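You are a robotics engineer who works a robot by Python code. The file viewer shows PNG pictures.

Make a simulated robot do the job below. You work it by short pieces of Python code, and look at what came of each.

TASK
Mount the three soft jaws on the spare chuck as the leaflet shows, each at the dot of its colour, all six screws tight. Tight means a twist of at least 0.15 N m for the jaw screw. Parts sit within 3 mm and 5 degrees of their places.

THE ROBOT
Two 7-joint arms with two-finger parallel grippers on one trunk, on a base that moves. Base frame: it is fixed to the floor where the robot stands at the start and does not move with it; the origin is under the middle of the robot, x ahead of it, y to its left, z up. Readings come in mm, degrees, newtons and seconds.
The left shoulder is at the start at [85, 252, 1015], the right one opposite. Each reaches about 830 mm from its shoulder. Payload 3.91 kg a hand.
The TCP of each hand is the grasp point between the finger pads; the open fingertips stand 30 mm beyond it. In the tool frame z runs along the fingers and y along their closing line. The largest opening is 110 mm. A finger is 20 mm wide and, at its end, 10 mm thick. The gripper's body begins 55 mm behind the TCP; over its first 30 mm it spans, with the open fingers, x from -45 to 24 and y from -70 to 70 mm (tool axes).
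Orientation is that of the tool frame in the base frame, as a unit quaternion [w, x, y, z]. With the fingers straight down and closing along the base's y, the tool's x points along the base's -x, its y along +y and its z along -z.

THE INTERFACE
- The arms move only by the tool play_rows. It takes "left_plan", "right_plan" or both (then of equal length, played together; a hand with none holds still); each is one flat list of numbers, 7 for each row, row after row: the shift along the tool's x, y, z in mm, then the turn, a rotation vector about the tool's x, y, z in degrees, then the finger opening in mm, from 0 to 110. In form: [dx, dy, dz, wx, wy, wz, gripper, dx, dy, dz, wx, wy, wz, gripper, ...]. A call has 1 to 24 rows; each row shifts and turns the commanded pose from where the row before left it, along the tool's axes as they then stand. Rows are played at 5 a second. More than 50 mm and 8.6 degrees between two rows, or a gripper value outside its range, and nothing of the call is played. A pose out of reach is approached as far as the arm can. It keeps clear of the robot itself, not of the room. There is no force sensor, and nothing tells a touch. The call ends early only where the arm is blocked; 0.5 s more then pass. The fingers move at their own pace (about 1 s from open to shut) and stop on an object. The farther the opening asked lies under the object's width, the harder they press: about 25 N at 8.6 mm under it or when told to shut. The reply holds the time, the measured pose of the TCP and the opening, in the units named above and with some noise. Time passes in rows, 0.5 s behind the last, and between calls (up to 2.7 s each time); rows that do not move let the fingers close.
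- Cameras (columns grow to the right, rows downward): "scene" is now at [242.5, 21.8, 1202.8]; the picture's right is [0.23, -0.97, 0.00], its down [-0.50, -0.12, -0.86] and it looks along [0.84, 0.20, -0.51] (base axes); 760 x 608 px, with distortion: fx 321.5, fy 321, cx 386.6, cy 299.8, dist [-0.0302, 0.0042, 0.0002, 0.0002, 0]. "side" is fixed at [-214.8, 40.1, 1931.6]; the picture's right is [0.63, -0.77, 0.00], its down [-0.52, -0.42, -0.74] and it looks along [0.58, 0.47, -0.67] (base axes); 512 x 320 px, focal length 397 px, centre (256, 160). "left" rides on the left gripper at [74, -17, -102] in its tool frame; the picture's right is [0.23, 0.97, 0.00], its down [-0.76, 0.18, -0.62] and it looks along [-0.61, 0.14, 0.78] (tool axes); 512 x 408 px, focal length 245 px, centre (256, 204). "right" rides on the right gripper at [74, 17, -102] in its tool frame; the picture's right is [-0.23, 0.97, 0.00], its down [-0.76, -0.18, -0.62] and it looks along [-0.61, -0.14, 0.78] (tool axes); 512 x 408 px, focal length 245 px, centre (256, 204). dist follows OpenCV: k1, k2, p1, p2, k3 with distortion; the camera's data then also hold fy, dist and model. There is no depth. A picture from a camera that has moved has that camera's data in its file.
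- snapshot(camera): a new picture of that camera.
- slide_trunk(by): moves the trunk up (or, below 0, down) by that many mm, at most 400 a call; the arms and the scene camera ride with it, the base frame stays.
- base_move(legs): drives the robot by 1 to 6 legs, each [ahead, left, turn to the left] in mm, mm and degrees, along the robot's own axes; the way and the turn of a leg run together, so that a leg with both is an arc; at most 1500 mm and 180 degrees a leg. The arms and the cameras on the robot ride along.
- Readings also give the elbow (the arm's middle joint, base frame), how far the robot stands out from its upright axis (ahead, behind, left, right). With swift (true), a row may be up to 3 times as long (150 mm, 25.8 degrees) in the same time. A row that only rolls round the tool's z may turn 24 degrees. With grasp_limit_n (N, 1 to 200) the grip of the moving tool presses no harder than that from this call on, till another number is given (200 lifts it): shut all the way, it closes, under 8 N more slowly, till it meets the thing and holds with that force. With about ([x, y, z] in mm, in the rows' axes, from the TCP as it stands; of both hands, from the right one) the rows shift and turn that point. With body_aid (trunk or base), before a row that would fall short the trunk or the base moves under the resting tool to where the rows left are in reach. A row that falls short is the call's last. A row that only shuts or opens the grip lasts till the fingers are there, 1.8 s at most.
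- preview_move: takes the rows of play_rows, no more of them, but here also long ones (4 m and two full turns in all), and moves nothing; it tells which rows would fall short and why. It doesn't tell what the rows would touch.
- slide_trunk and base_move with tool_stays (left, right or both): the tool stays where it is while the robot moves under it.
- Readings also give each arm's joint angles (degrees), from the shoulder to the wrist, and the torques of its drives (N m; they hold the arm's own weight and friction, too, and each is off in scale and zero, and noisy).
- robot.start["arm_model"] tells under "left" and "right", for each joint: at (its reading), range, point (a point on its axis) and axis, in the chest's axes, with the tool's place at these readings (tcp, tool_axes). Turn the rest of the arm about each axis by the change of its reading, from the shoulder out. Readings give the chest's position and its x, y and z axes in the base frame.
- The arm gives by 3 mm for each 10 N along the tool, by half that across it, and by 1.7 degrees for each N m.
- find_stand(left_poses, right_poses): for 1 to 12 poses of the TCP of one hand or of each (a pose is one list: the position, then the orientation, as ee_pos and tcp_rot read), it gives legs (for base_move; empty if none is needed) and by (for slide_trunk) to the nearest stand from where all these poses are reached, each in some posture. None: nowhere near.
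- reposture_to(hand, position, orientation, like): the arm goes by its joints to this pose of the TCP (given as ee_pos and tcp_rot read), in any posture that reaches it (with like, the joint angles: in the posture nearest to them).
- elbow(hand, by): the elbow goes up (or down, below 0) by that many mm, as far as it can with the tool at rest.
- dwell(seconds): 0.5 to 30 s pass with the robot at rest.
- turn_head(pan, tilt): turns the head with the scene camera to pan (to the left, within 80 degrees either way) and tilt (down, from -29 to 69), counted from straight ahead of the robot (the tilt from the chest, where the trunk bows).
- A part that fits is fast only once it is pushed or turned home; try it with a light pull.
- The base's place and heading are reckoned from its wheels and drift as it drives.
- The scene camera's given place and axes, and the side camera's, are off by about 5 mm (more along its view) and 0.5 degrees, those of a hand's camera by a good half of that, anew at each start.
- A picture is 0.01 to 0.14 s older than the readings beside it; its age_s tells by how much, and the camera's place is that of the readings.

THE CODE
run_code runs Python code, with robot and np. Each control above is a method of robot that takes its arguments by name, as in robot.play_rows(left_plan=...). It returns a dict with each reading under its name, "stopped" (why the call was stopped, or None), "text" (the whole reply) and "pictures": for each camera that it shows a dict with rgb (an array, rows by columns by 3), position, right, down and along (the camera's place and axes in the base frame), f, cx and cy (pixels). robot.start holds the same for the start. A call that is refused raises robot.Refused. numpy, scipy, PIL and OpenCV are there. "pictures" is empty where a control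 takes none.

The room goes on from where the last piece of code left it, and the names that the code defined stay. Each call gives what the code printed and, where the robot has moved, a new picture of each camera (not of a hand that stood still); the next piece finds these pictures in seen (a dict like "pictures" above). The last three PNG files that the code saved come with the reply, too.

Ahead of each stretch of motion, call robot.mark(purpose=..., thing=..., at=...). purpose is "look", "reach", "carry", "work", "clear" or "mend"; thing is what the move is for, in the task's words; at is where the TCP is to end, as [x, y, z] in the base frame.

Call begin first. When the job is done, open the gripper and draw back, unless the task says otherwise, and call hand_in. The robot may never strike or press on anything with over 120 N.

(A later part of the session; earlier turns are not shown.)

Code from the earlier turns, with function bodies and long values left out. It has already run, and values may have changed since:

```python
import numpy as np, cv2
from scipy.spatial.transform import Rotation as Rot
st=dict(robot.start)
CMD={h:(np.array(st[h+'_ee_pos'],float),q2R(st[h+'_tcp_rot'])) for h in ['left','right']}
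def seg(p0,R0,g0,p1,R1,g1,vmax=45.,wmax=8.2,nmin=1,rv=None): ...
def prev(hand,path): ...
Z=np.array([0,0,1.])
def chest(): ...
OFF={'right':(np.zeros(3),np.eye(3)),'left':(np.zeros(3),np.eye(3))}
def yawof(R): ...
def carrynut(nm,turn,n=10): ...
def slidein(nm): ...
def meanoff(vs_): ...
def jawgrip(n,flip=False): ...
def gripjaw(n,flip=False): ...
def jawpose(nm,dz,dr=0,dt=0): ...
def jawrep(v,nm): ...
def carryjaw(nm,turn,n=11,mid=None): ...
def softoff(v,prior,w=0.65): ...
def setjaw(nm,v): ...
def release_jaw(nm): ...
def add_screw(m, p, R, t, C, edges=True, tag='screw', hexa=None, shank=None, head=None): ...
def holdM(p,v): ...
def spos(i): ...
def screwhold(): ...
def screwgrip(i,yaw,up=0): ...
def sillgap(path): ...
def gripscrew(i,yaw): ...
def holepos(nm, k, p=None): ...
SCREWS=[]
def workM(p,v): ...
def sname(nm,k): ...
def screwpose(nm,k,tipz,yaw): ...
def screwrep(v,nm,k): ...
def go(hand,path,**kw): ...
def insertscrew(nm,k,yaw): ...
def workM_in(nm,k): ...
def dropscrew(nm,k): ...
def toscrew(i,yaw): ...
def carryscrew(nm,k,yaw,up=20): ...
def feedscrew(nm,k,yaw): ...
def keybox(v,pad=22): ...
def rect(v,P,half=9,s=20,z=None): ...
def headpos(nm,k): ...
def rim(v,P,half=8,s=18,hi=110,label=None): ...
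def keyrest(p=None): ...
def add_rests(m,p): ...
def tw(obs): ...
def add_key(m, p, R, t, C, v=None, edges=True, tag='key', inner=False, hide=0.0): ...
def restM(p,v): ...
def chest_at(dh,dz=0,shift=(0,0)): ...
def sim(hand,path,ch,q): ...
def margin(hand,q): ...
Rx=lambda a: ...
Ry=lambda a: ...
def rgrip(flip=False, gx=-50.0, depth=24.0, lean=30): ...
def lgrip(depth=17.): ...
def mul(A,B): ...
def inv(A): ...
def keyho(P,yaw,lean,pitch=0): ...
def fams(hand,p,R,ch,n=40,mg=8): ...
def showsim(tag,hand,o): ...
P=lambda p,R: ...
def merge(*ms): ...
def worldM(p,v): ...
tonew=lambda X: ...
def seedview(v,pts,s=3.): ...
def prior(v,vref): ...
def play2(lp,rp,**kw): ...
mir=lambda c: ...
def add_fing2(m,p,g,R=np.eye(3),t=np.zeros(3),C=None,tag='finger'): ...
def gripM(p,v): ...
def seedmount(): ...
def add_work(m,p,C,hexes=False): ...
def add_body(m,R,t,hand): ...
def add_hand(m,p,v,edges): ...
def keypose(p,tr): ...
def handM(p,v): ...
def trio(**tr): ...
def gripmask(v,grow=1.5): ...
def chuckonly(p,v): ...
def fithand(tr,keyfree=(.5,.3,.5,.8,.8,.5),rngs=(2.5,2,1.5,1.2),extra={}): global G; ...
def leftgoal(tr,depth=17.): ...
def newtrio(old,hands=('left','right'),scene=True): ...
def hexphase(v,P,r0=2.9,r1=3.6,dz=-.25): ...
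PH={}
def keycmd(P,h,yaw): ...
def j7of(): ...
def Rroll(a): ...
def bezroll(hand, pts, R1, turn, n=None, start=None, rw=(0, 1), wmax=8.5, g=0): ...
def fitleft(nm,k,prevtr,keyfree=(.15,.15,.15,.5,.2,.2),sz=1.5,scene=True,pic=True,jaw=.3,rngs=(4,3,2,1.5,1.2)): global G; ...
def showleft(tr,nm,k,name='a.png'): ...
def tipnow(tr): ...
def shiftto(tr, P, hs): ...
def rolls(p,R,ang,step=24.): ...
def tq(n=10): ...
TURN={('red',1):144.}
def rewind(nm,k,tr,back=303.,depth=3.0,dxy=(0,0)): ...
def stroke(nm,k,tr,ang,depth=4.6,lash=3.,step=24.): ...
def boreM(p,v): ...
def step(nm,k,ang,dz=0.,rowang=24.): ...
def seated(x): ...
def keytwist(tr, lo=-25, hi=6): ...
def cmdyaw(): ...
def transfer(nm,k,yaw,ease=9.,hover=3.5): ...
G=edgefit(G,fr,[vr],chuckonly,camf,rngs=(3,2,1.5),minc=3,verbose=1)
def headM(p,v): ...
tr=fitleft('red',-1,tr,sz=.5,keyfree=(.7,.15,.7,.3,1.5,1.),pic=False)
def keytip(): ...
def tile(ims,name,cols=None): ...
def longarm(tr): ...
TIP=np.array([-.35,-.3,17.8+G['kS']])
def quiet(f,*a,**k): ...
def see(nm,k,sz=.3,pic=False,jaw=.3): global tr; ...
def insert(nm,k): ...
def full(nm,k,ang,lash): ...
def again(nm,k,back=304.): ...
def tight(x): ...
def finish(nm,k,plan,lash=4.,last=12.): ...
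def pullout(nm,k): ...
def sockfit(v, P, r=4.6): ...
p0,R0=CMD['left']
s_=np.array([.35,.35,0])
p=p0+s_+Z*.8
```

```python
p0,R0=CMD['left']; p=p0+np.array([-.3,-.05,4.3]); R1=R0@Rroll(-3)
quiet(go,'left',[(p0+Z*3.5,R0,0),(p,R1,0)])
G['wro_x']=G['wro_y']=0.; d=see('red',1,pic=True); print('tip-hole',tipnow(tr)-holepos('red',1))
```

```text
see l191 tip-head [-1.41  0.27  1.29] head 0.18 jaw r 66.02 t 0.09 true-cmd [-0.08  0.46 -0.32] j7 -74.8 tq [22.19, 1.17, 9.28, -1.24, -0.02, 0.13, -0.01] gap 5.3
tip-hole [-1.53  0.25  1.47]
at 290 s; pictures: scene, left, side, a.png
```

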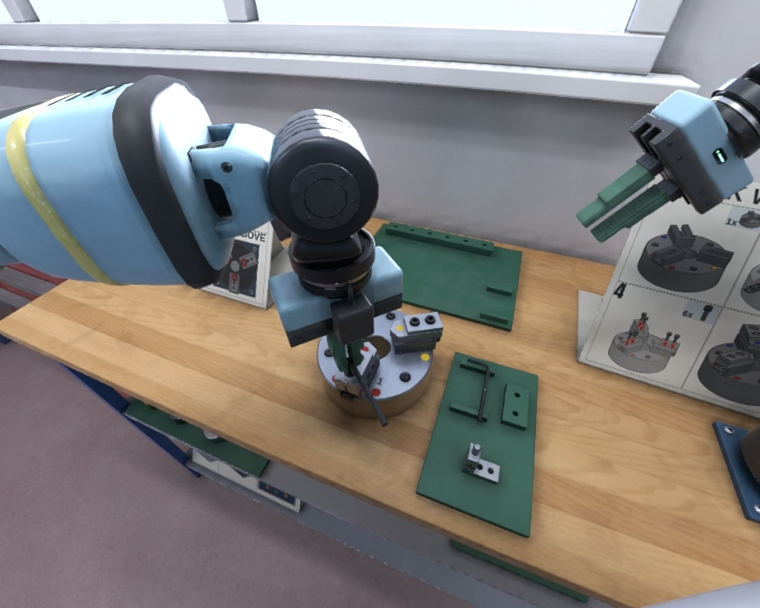

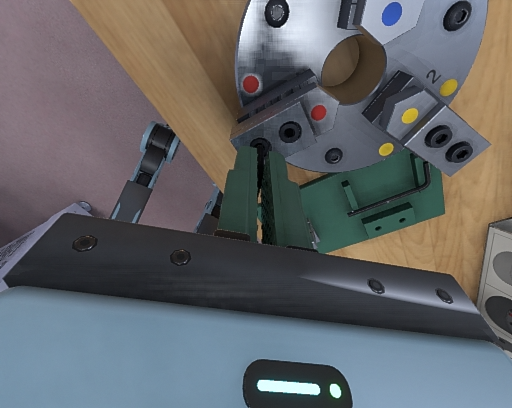

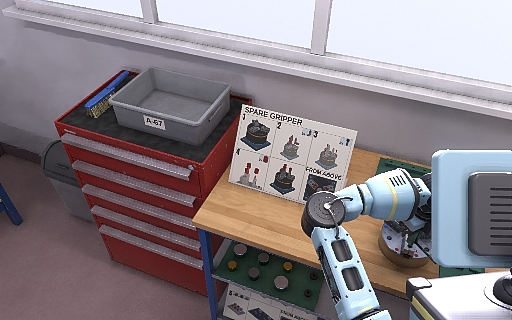

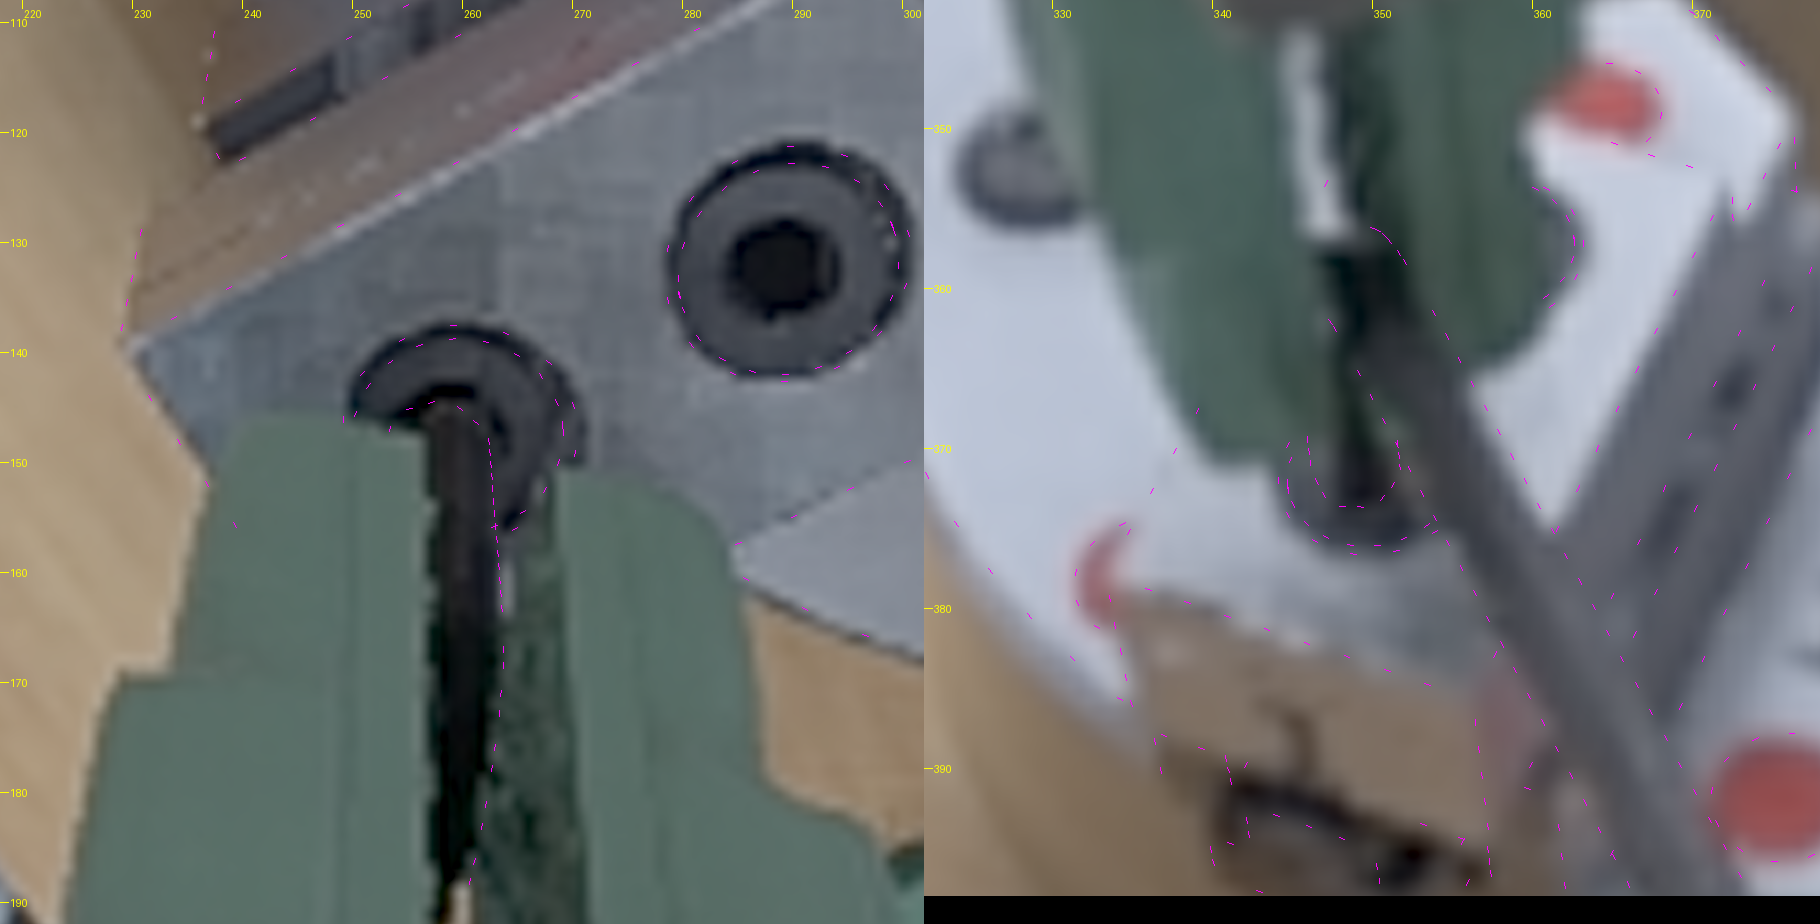

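```python
SOCK=holepos('red',1)+[-.72,.25,.3]
quiet(go,'left',shiftto(tr,SOCK,(1.,.3,-.6,-1.6)))
d=see('red',1,pic=True); print('tip-socket',tipnow(tr)-SOCK)
```

```text
see l193 tip-head [-0.69  0.99 -0.14] head 0.13 jaw r 66.01 t 0.07 true-cmd [-0.14  1.13  0.96] j7 -74.9 tq [19.39, 0.42, 8.13, -1.39, -0.23, 0.38, 0.01] gap 5.3
tip-socket [-0.04  0.74 -0.31]
at 291 s; pictures: scene, side, a.png
```

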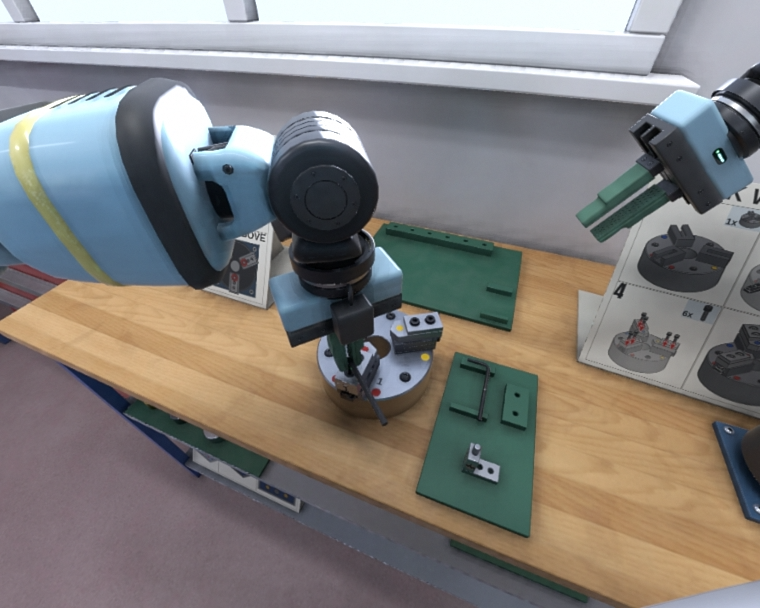

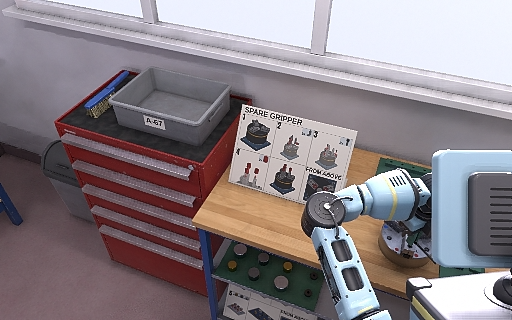

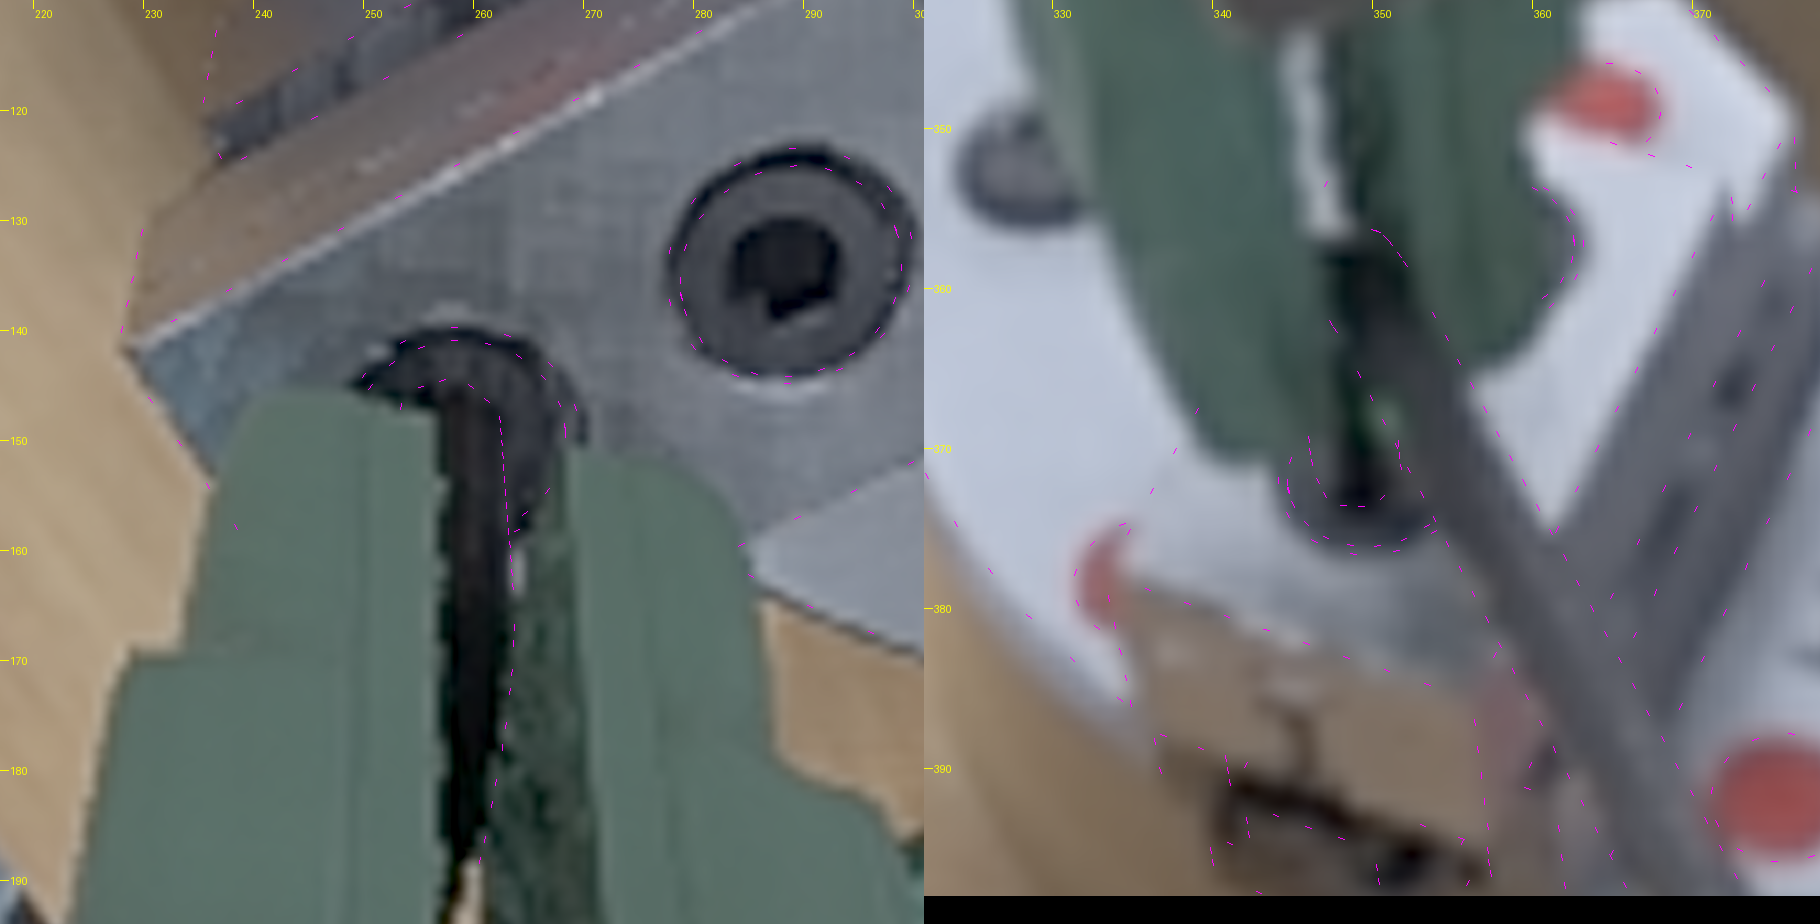

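```python
p0,R0=CMD['left']
quiet(go,'left',[(p0+[0,-.4,0],R0,0),(p0+[0,-.8,-.2],R0,0),(p0+[0,-1.15,-.5],R0,0)])
d=see('red',1,pic=True); print('tip-socket',tipnow(tr)-SOCK)
```

```text
see l195 tip-head [-0.75  0.85 -1.68] head 0.09 jaw r 66.07 t 0.11 true-cmd [-0.11  1.78 -0.11] j7 -74.5 tq [21.86, -0.9, 9.75, -0.89, 0.54, 1.15, 0.02] gap 5.3
tip-socket [-0.12  0.54 -1.89]
at 292 s; pictures: scene, side, a.png
```

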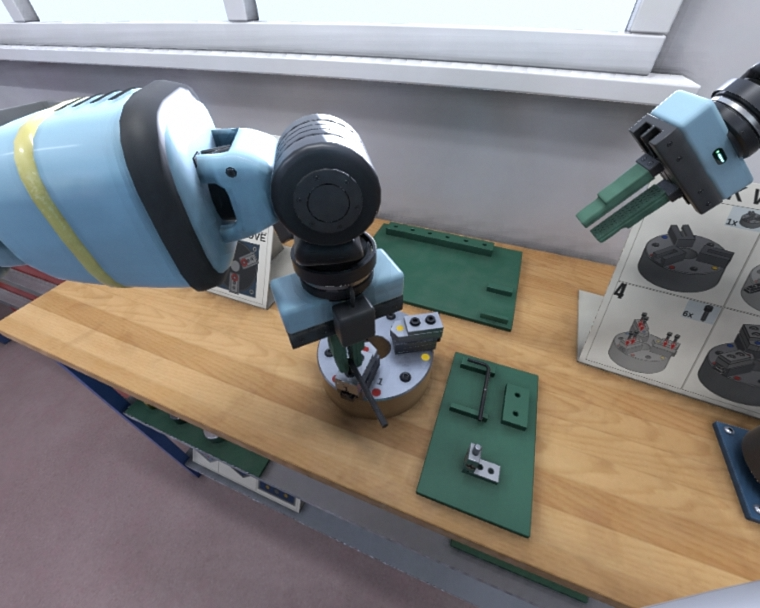

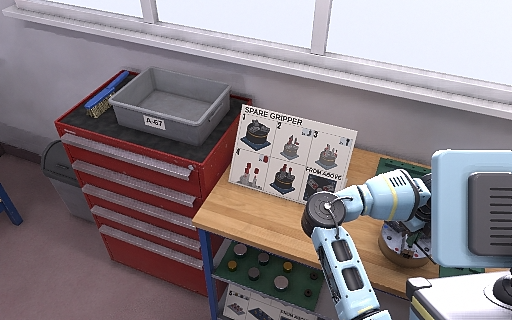

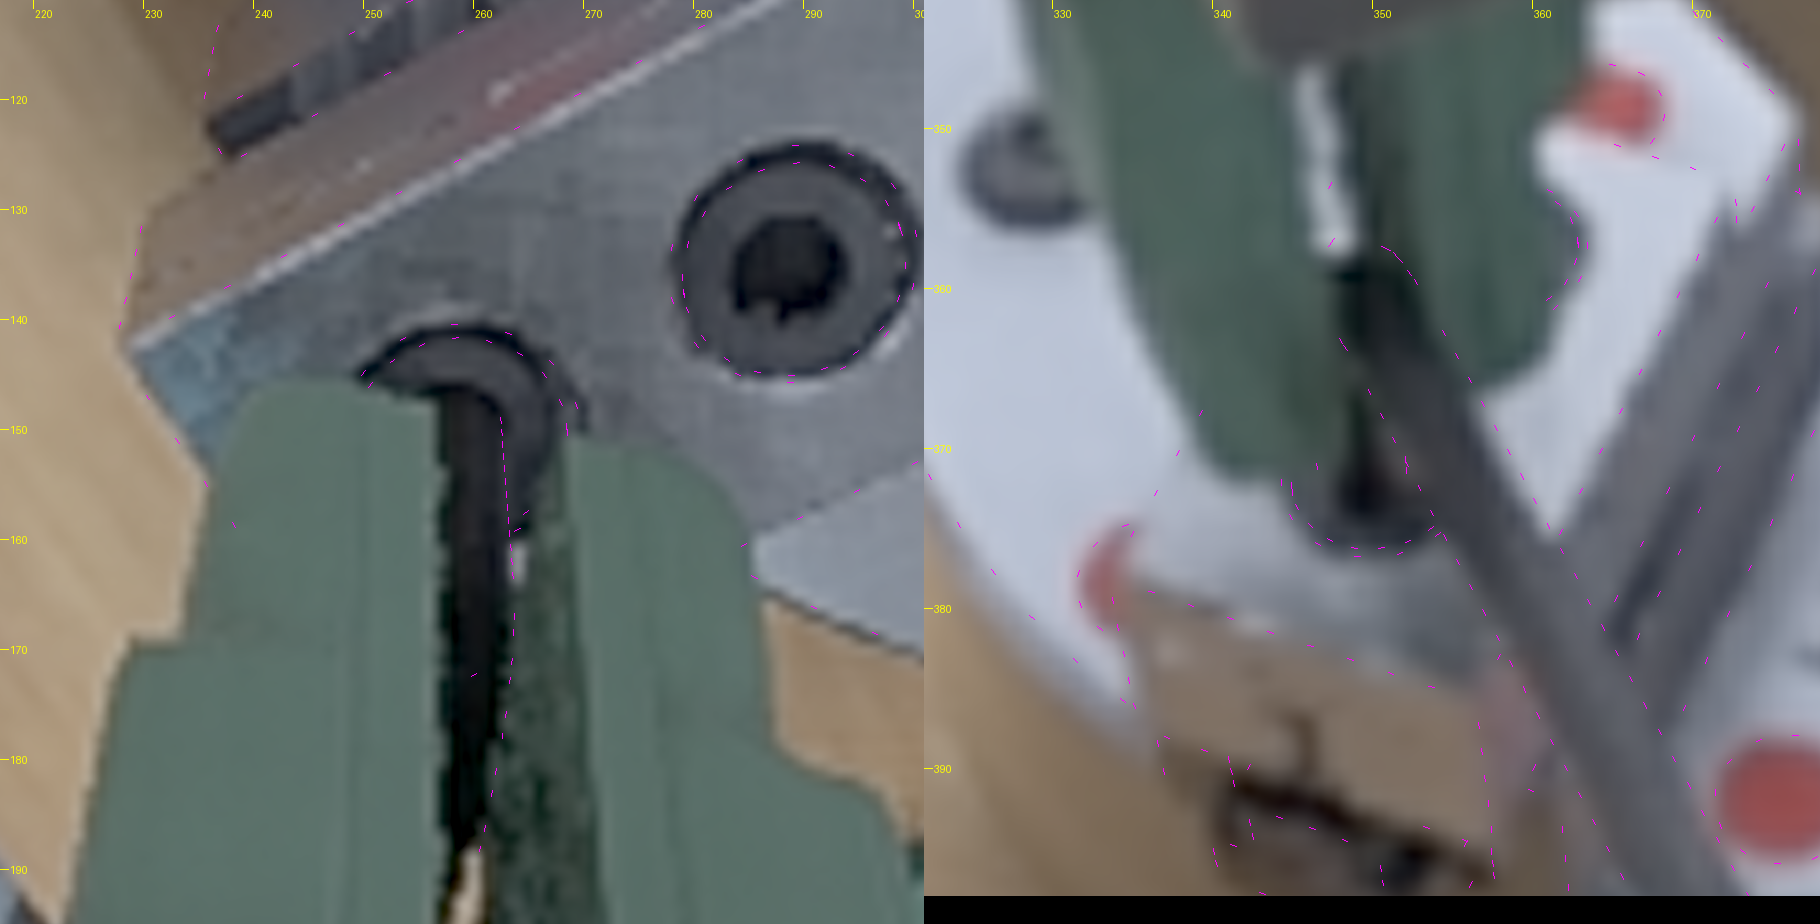

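```python
p0,R0=CMD['left']; quiet(go,'left',[(p0+[0,.6,-1.2],R0,0),(p0+[0,.7,-2.4],R0,0)])
TURN[('red',1)]=135.3+4*360-1440+1440-135.3+(-cmdyaw()-134.7+30)  # same count as before: 1470 at yaw -134.7
print(TURN[('red',1)])
for a_ in (8,5,5,5,5):
    x=step('red',1,a_)
    if tight(x): break
G['wro_z']=.3; d=see('red',1,pic=True)
```

```text
1451.3000537265893
red 1 turned 1459 j7 -82.8 torque -0.1 gap 5.2 lag -0.05 
red 1 turned 1464 j7 -87.3 torque -0.24 gap 5.7 lag 0.54 
   see l197 tip-head [-0.76  0.58 -4.65] head 0.23 jaw r 65.94 t 0.07 true-cmd [ 0.2   1.09 -0.54] j7 -87.3 tq [21.59, 0.35, 9.35, -1.55, -0.06, 0.06, -0.24] gap 5.7
at 293 s; pictures: scene, left, side, a.png
```

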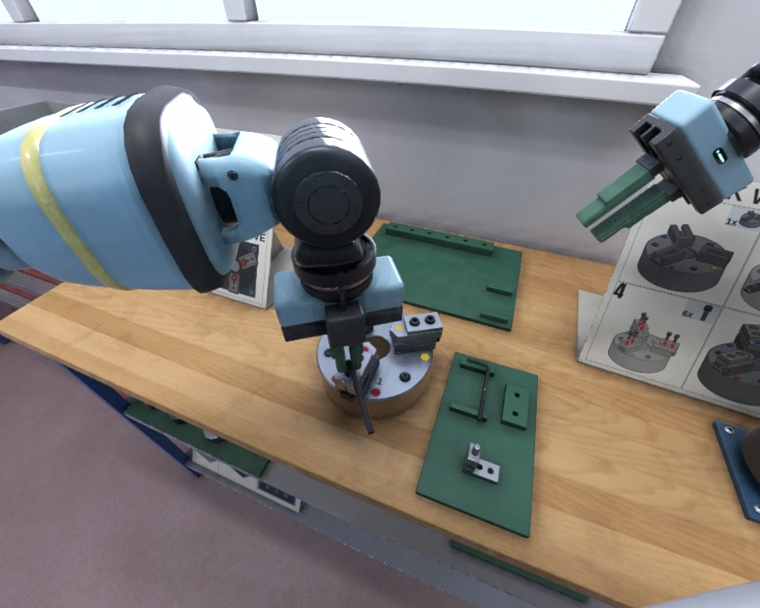

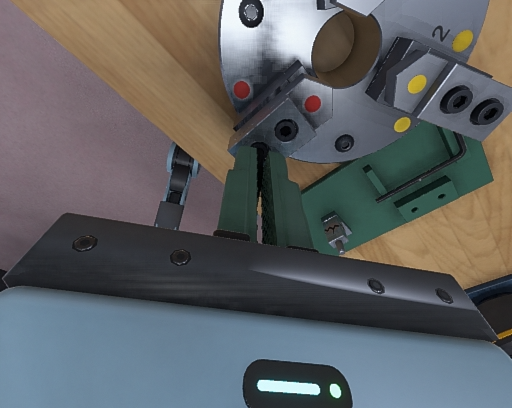

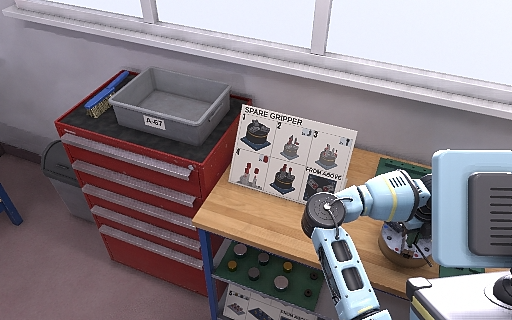

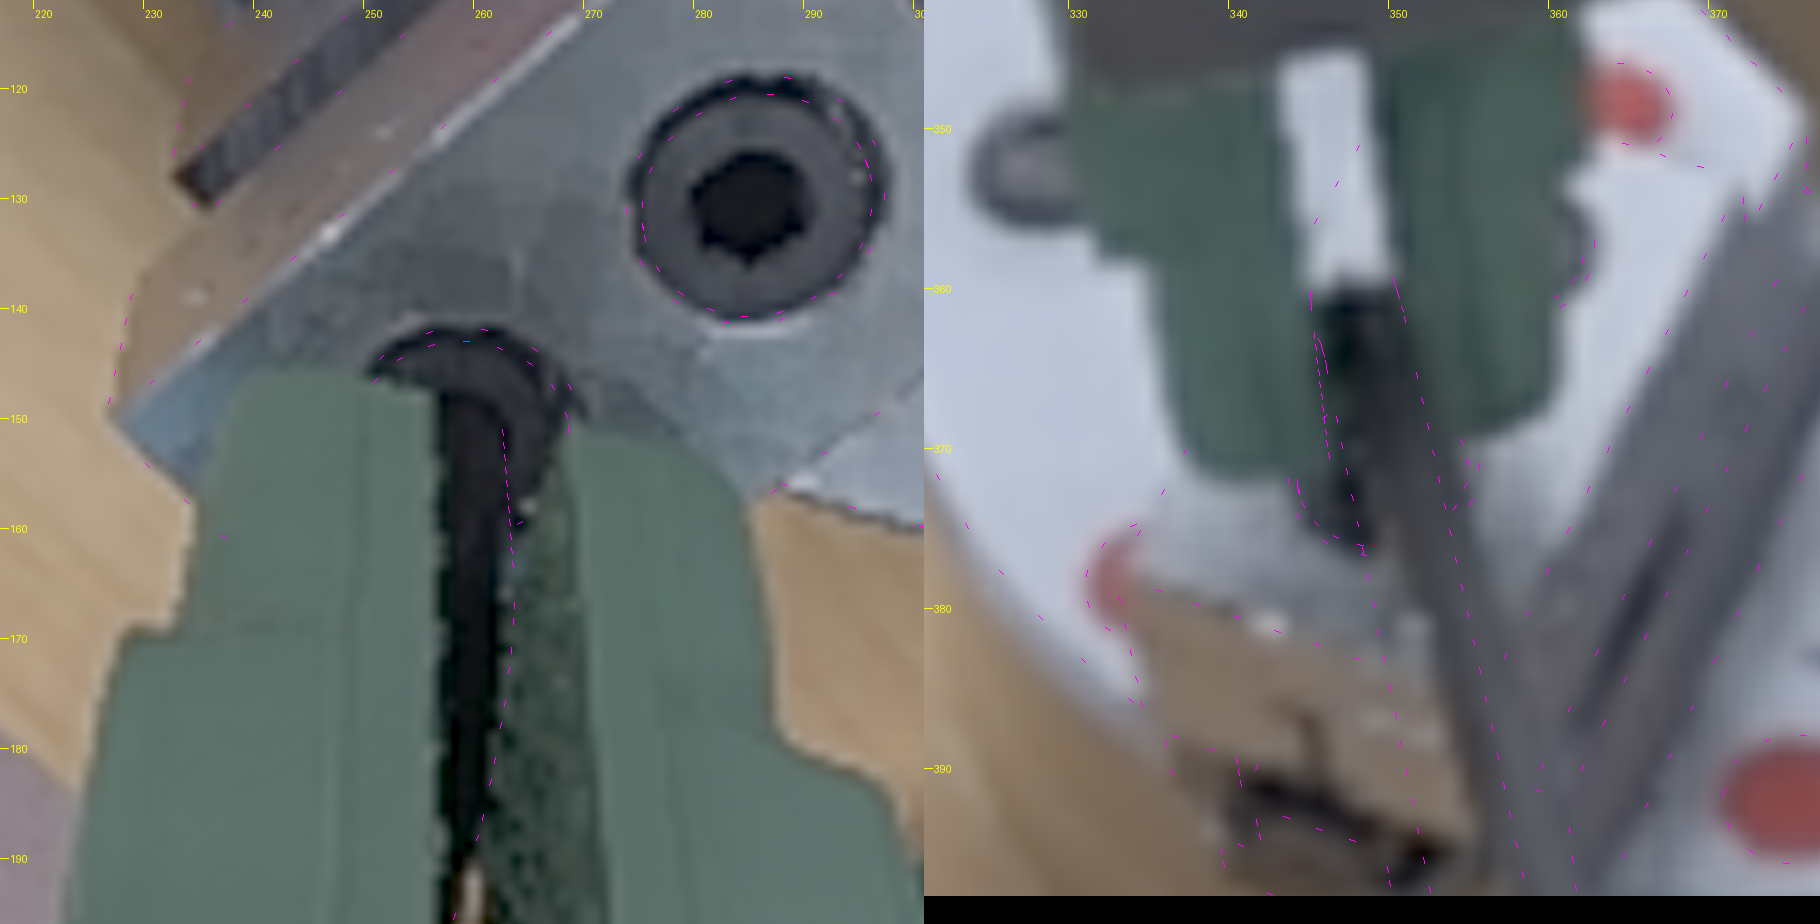

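```python
def j7off(nm,k):
    p0,R0=CMD['left']; y0=cmdyaw(); p,R=keycmd(headpos(nm,k),3.5,y0)
    q=sim('left',seg(p0,R0,0,p,R,0,15,4),chest(),st['left_joint angles'])[-1][0]; return q[6]-y0
def transfer(nm,k,hover=3.5,top=None):
    p0,R0=CMD['left']; y0=cmdyaw(); 
    for yaw in PH[(nm,k)]+60*np.arange(3,-1,-1):
        p,R=keycmd(headpos(nm,k),hover,yaw); top=p[2]+5; a_=np.r_[p0[:2],top+3]; c_=np.r_[p[:2],top+3]
        path=[(p0+Z*3.5,R0,0)]; path+=bezroll('left',[a_,c_,p+Z*1],R,yaw-y0,start=path[-1],rw=(0,1),wmax=23.)+[(p,R,0)]
        o=sim('left',path,chest(),st['left_joint angles']); q=o[-1][0]
        if max(x[1] for x in o)<.3 and q[6]<170.5 and q[0]<160 and 'every row' in prev('left',path): break
    tips=np.array([p_+R_@TIP for p_,R_,g in path]); near=[min(t[2]-headpos(*s_)[2] for t in tips if np.linalg.norm((t-headpos(*s_))[:2])<13) for s_ in SCREWS if any(np.linalg.norm((t-headpos(*s_))[:2])<13 for t in tips)]
    print('yaw',round(yaw,1),'q',q.round(),'rows',len(path),'clear over heads',np.round(near,1))
    robot.mark(purpose='carry',thing='hex key to the %s %s screw'%(nm,'outer' if k>0 else 'inner'),at=[float(x) for x in p])
    quiet(go,'left',path,swift=True); print('allowed',st.get("left joints allow a turn about the tool's z of"))
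def cmdyaw():
    y=yawof(CMD['left'][1]); est=j7of()-25; return y+360*round((est-y)/360)
if pullout('red',1):
    OFF['left']=(np.array([0.,.55,-.45]),Rot.from_rotvec([0,0,0],degrees=True).as_matrix())
    transfer('yellow',-1); d=see('yellow',-1,pic=True)
```

```text
eased 11.4 err [-0.5   0.37  0.36] tq [21.68, 0.19, 9.44, -1.53, 0.1, -0.07, 0.04] gap 5.4
yaw 142.5 q [ 150.   -9. -118.   69.  132.  -75.  161.] rows 14 clear over heads [ 4.  10.5  5.4]
allowed [340.0, -10.0]
   see l199 tip-head [1.2  0.42 3.13] head 4.54 jaw r 67.46 t -0.09 true-cmd [ 0.74  0.84 -0.76] j7 161.9 tq [21.96, 3.83, 6.04, -4.41, -0.09, 0.16, 0.06] gap 5.4
at 298 s; pictures: scene, left, side, a.png
```

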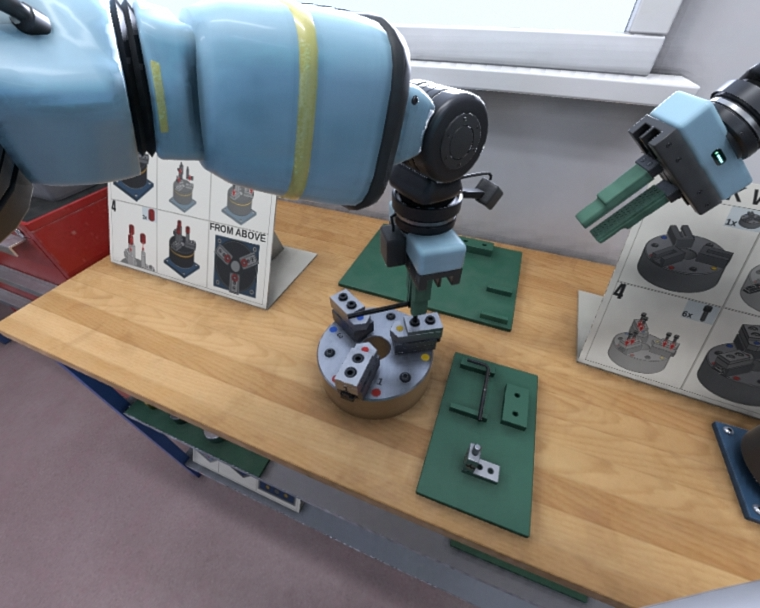

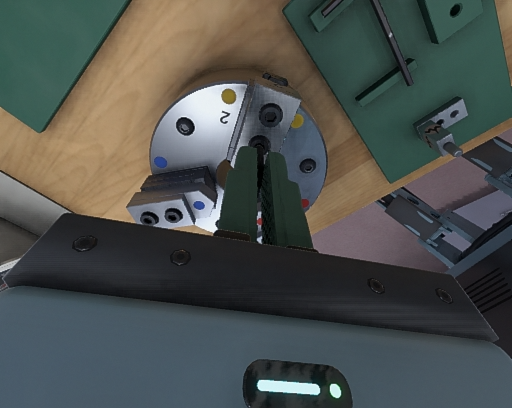

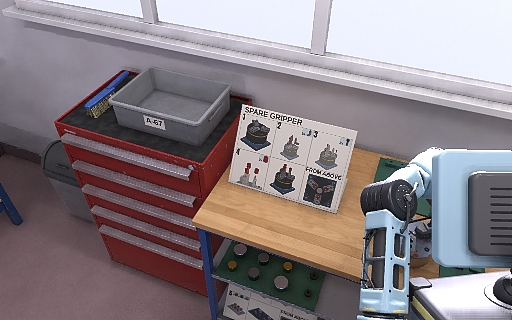

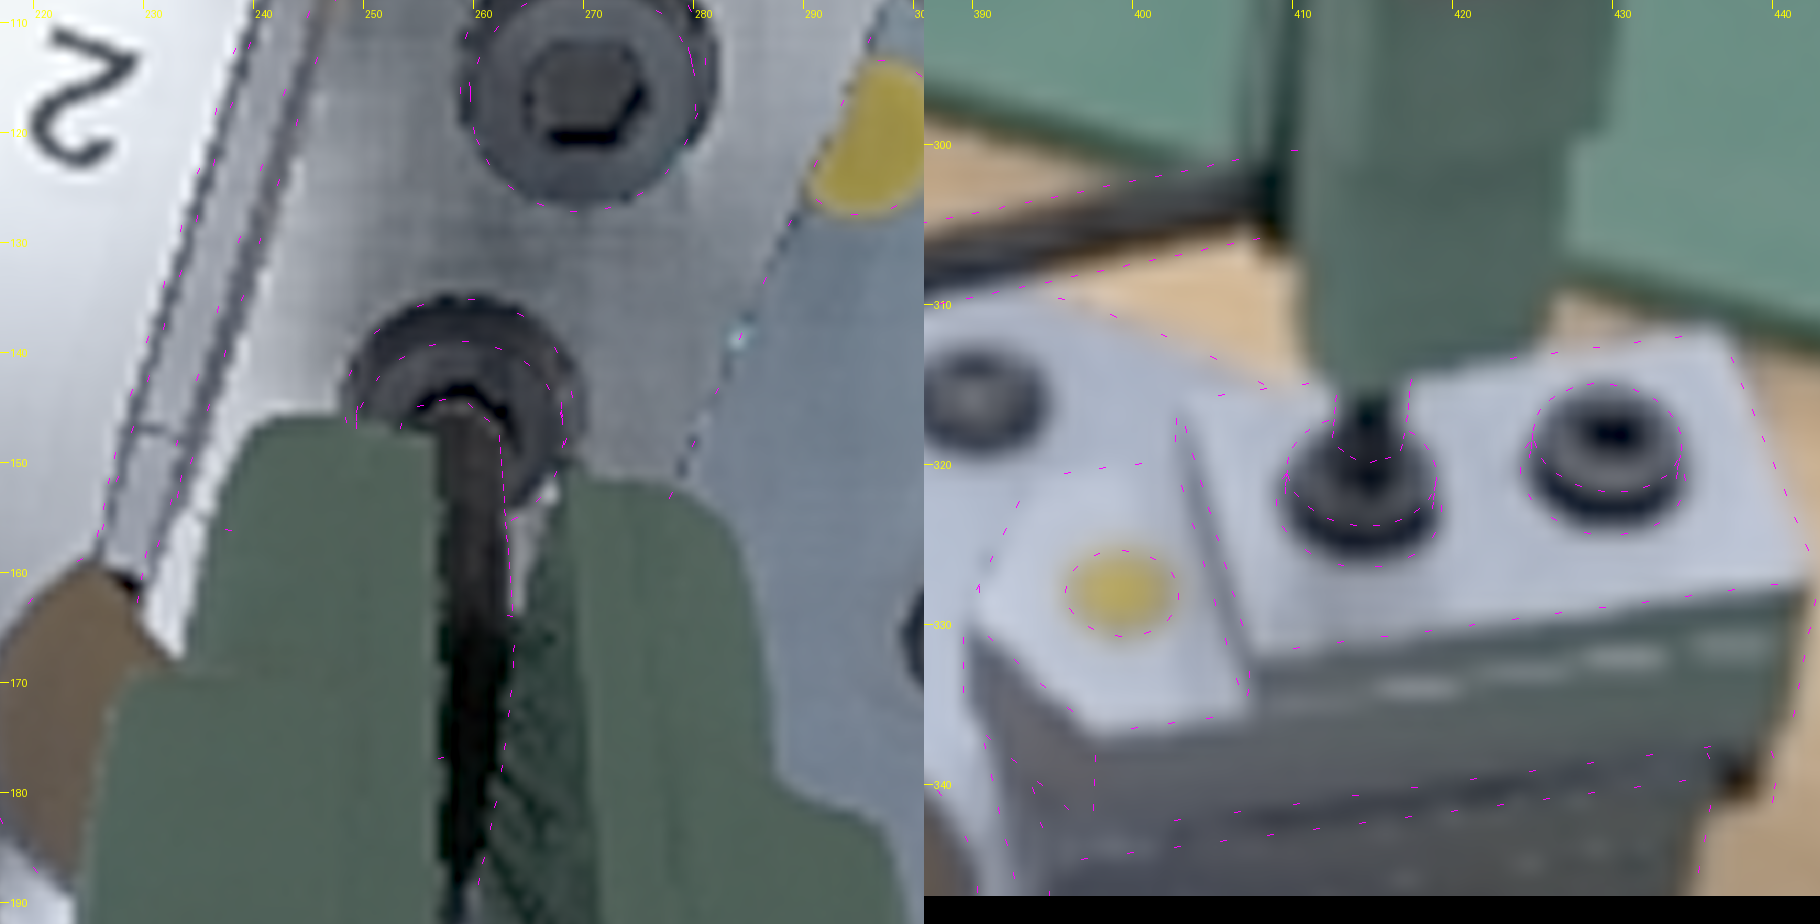

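```python
import inspect
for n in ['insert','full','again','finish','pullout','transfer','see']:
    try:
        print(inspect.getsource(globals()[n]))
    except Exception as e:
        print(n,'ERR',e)
print({k:round(float(v),2) for k,v in G.items() if not k.startswith('_')})
```

```text
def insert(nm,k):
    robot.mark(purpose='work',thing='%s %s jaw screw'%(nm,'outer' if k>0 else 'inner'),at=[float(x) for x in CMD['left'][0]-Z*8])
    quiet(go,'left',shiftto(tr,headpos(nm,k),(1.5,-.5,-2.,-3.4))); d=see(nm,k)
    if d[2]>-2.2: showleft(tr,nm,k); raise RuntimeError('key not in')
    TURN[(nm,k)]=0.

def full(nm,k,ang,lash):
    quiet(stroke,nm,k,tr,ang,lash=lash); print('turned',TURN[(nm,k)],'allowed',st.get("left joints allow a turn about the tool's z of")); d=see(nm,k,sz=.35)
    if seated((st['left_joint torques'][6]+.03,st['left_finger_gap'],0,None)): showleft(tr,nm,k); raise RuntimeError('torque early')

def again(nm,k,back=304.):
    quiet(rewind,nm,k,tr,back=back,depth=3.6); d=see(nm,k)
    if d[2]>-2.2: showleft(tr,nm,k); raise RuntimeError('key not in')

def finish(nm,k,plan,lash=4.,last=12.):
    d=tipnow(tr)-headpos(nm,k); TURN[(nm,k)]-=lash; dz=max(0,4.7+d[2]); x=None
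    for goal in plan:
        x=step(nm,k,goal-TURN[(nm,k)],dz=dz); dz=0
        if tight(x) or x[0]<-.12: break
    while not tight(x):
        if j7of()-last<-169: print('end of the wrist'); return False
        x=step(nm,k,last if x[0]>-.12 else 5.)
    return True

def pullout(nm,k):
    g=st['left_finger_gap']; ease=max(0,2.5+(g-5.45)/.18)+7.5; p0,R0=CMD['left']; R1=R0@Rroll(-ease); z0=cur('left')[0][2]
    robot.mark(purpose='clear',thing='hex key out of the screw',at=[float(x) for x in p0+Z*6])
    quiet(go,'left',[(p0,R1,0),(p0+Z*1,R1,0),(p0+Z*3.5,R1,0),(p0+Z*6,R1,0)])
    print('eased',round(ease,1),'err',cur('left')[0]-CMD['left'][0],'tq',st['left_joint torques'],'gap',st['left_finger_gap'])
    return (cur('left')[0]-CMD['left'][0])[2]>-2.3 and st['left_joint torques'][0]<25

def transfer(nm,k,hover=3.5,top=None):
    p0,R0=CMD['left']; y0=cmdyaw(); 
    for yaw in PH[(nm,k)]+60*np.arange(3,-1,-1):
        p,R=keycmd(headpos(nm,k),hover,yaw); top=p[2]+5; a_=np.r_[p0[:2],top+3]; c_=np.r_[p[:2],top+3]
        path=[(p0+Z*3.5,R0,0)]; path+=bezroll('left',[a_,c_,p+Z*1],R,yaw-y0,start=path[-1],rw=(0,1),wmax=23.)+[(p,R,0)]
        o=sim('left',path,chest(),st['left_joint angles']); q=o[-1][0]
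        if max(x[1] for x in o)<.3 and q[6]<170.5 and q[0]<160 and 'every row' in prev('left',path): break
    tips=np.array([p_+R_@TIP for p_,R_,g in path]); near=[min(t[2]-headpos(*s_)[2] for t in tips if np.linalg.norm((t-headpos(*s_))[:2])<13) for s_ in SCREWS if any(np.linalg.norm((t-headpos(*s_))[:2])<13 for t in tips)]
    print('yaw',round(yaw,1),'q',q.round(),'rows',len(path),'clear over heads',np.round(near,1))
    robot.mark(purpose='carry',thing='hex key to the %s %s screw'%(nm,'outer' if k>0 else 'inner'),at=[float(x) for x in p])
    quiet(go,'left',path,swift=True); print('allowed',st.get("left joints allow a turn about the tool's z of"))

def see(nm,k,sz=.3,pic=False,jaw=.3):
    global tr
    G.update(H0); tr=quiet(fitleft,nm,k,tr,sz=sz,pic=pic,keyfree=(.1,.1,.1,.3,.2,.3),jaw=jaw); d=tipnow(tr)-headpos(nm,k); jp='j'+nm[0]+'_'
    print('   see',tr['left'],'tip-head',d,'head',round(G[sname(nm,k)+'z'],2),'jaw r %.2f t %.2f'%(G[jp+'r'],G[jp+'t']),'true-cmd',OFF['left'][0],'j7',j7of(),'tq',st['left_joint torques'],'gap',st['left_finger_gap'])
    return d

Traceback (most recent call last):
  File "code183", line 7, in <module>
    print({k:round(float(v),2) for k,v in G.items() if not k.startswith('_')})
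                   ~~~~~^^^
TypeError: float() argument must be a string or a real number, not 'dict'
at 298 s; pictures: none, as the robot has not moved
```

```python
print({k:round(float(v),2) for k,v in G.items() if not k.startswith('_') and np.ndim(v)==0 and not isinstance(v,dict)})
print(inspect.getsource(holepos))
insert('yellow',-1)
print(st.get("left joints allow a turn about the tool's z of"), j7of())
showleft(tr,'yellow',-1)
```

```text
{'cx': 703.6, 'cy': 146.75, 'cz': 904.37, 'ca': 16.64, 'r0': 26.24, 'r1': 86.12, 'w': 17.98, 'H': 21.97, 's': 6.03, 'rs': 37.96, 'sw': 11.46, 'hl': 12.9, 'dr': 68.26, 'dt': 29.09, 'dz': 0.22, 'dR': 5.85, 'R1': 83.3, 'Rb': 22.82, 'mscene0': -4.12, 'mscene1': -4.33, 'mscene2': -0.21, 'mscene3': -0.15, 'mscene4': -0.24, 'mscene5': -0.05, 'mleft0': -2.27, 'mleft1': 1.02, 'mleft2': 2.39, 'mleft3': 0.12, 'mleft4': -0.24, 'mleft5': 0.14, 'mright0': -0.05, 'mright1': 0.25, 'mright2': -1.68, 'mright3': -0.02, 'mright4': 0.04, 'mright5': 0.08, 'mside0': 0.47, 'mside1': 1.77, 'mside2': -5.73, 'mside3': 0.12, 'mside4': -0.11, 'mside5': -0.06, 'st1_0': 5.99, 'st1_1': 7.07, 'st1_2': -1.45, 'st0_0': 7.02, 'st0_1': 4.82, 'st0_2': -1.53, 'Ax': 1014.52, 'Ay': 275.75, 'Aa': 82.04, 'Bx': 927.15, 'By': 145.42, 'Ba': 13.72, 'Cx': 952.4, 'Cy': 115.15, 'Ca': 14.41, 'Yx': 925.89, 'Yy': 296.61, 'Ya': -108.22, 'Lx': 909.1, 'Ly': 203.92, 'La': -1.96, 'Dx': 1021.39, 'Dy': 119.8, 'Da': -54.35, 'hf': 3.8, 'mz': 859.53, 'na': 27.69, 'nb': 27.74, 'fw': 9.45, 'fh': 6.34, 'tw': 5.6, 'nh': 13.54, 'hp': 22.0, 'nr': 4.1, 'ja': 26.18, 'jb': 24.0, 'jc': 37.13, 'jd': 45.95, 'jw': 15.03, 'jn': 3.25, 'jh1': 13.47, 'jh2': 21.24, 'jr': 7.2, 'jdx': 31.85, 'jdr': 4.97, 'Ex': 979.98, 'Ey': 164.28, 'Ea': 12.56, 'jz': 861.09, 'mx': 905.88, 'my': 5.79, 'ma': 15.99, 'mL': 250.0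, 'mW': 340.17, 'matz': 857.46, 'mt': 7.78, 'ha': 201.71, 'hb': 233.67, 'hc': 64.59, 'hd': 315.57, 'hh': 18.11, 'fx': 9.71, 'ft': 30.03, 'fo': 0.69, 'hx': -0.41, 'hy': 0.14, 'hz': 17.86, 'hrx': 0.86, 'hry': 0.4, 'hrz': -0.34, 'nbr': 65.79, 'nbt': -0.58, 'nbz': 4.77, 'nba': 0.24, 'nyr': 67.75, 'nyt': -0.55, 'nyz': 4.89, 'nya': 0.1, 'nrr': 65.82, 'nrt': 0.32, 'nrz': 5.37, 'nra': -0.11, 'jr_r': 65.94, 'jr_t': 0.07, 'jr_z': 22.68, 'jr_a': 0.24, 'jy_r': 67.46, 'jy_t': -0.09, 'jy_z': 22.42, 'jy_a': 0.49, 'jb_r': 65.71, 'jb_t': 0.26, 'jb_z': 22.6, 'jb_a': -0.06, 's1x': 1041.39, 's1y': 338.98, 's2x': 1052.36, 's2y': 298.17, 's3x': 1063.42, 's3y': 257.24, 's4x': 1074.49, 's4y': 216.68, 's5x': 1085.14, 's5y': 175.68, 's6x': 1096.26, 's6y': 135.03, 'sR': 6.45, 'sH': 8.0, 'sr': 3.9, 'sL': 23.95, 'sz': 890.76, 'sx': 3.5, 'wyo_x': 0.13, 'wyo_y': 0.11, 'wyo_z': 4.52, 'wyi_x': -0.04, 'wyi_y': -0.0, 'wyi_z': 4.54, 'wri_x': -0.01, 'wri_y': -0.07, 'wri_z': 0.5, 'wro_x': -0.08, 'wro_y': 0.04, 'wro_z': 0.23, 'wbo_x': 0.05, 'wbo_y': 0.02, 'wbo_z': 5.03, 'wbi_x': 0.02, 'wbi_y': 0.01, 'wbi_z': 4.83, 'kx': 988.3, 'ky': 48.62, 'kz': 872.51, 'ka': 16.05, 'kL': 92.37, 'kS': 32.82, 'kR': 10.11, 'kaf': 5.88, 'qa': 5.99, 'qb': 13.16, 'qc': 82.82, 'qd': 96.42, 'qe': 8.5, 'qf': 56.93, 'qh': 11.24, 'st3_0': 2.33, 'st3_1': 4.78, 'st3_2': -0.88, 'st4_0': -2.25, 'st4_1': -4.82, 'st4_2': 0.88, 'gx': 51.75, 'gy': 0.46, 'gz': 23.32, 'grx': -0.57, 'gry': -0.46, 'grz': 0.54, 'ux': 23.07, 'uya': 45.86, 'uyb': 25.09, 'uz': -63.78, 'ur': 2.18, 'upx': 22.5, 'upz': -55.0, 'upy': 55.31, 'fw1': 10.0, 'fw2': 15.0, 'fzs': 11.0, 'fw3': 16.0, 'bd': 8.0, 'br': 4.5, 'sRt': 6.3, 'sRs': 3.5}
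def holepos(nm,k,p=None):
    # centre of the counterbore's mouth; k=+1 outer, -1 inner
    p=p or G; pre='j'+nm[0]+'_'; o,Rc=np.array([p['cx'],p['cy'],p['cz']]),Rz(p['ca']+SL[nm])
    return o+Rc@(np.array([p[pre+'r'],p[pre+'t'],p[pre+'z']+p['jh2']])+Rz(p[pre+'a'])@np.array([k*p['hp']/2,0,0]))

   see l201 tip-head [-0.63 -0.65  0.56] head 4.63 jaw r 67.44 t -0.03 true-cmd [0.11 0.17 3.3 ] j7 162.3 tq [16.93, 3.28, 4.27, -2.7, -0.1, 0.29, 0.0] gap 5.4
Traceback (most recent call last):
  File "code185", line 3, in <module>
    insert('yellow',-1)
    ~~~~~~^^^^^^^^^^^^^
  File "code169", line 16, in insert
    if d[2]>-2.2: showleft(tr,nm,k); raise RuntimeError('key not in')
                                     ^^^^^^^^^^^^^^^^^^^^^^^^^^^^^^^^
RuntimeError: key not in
at 299 s; pictures: scene, side, a.png
```

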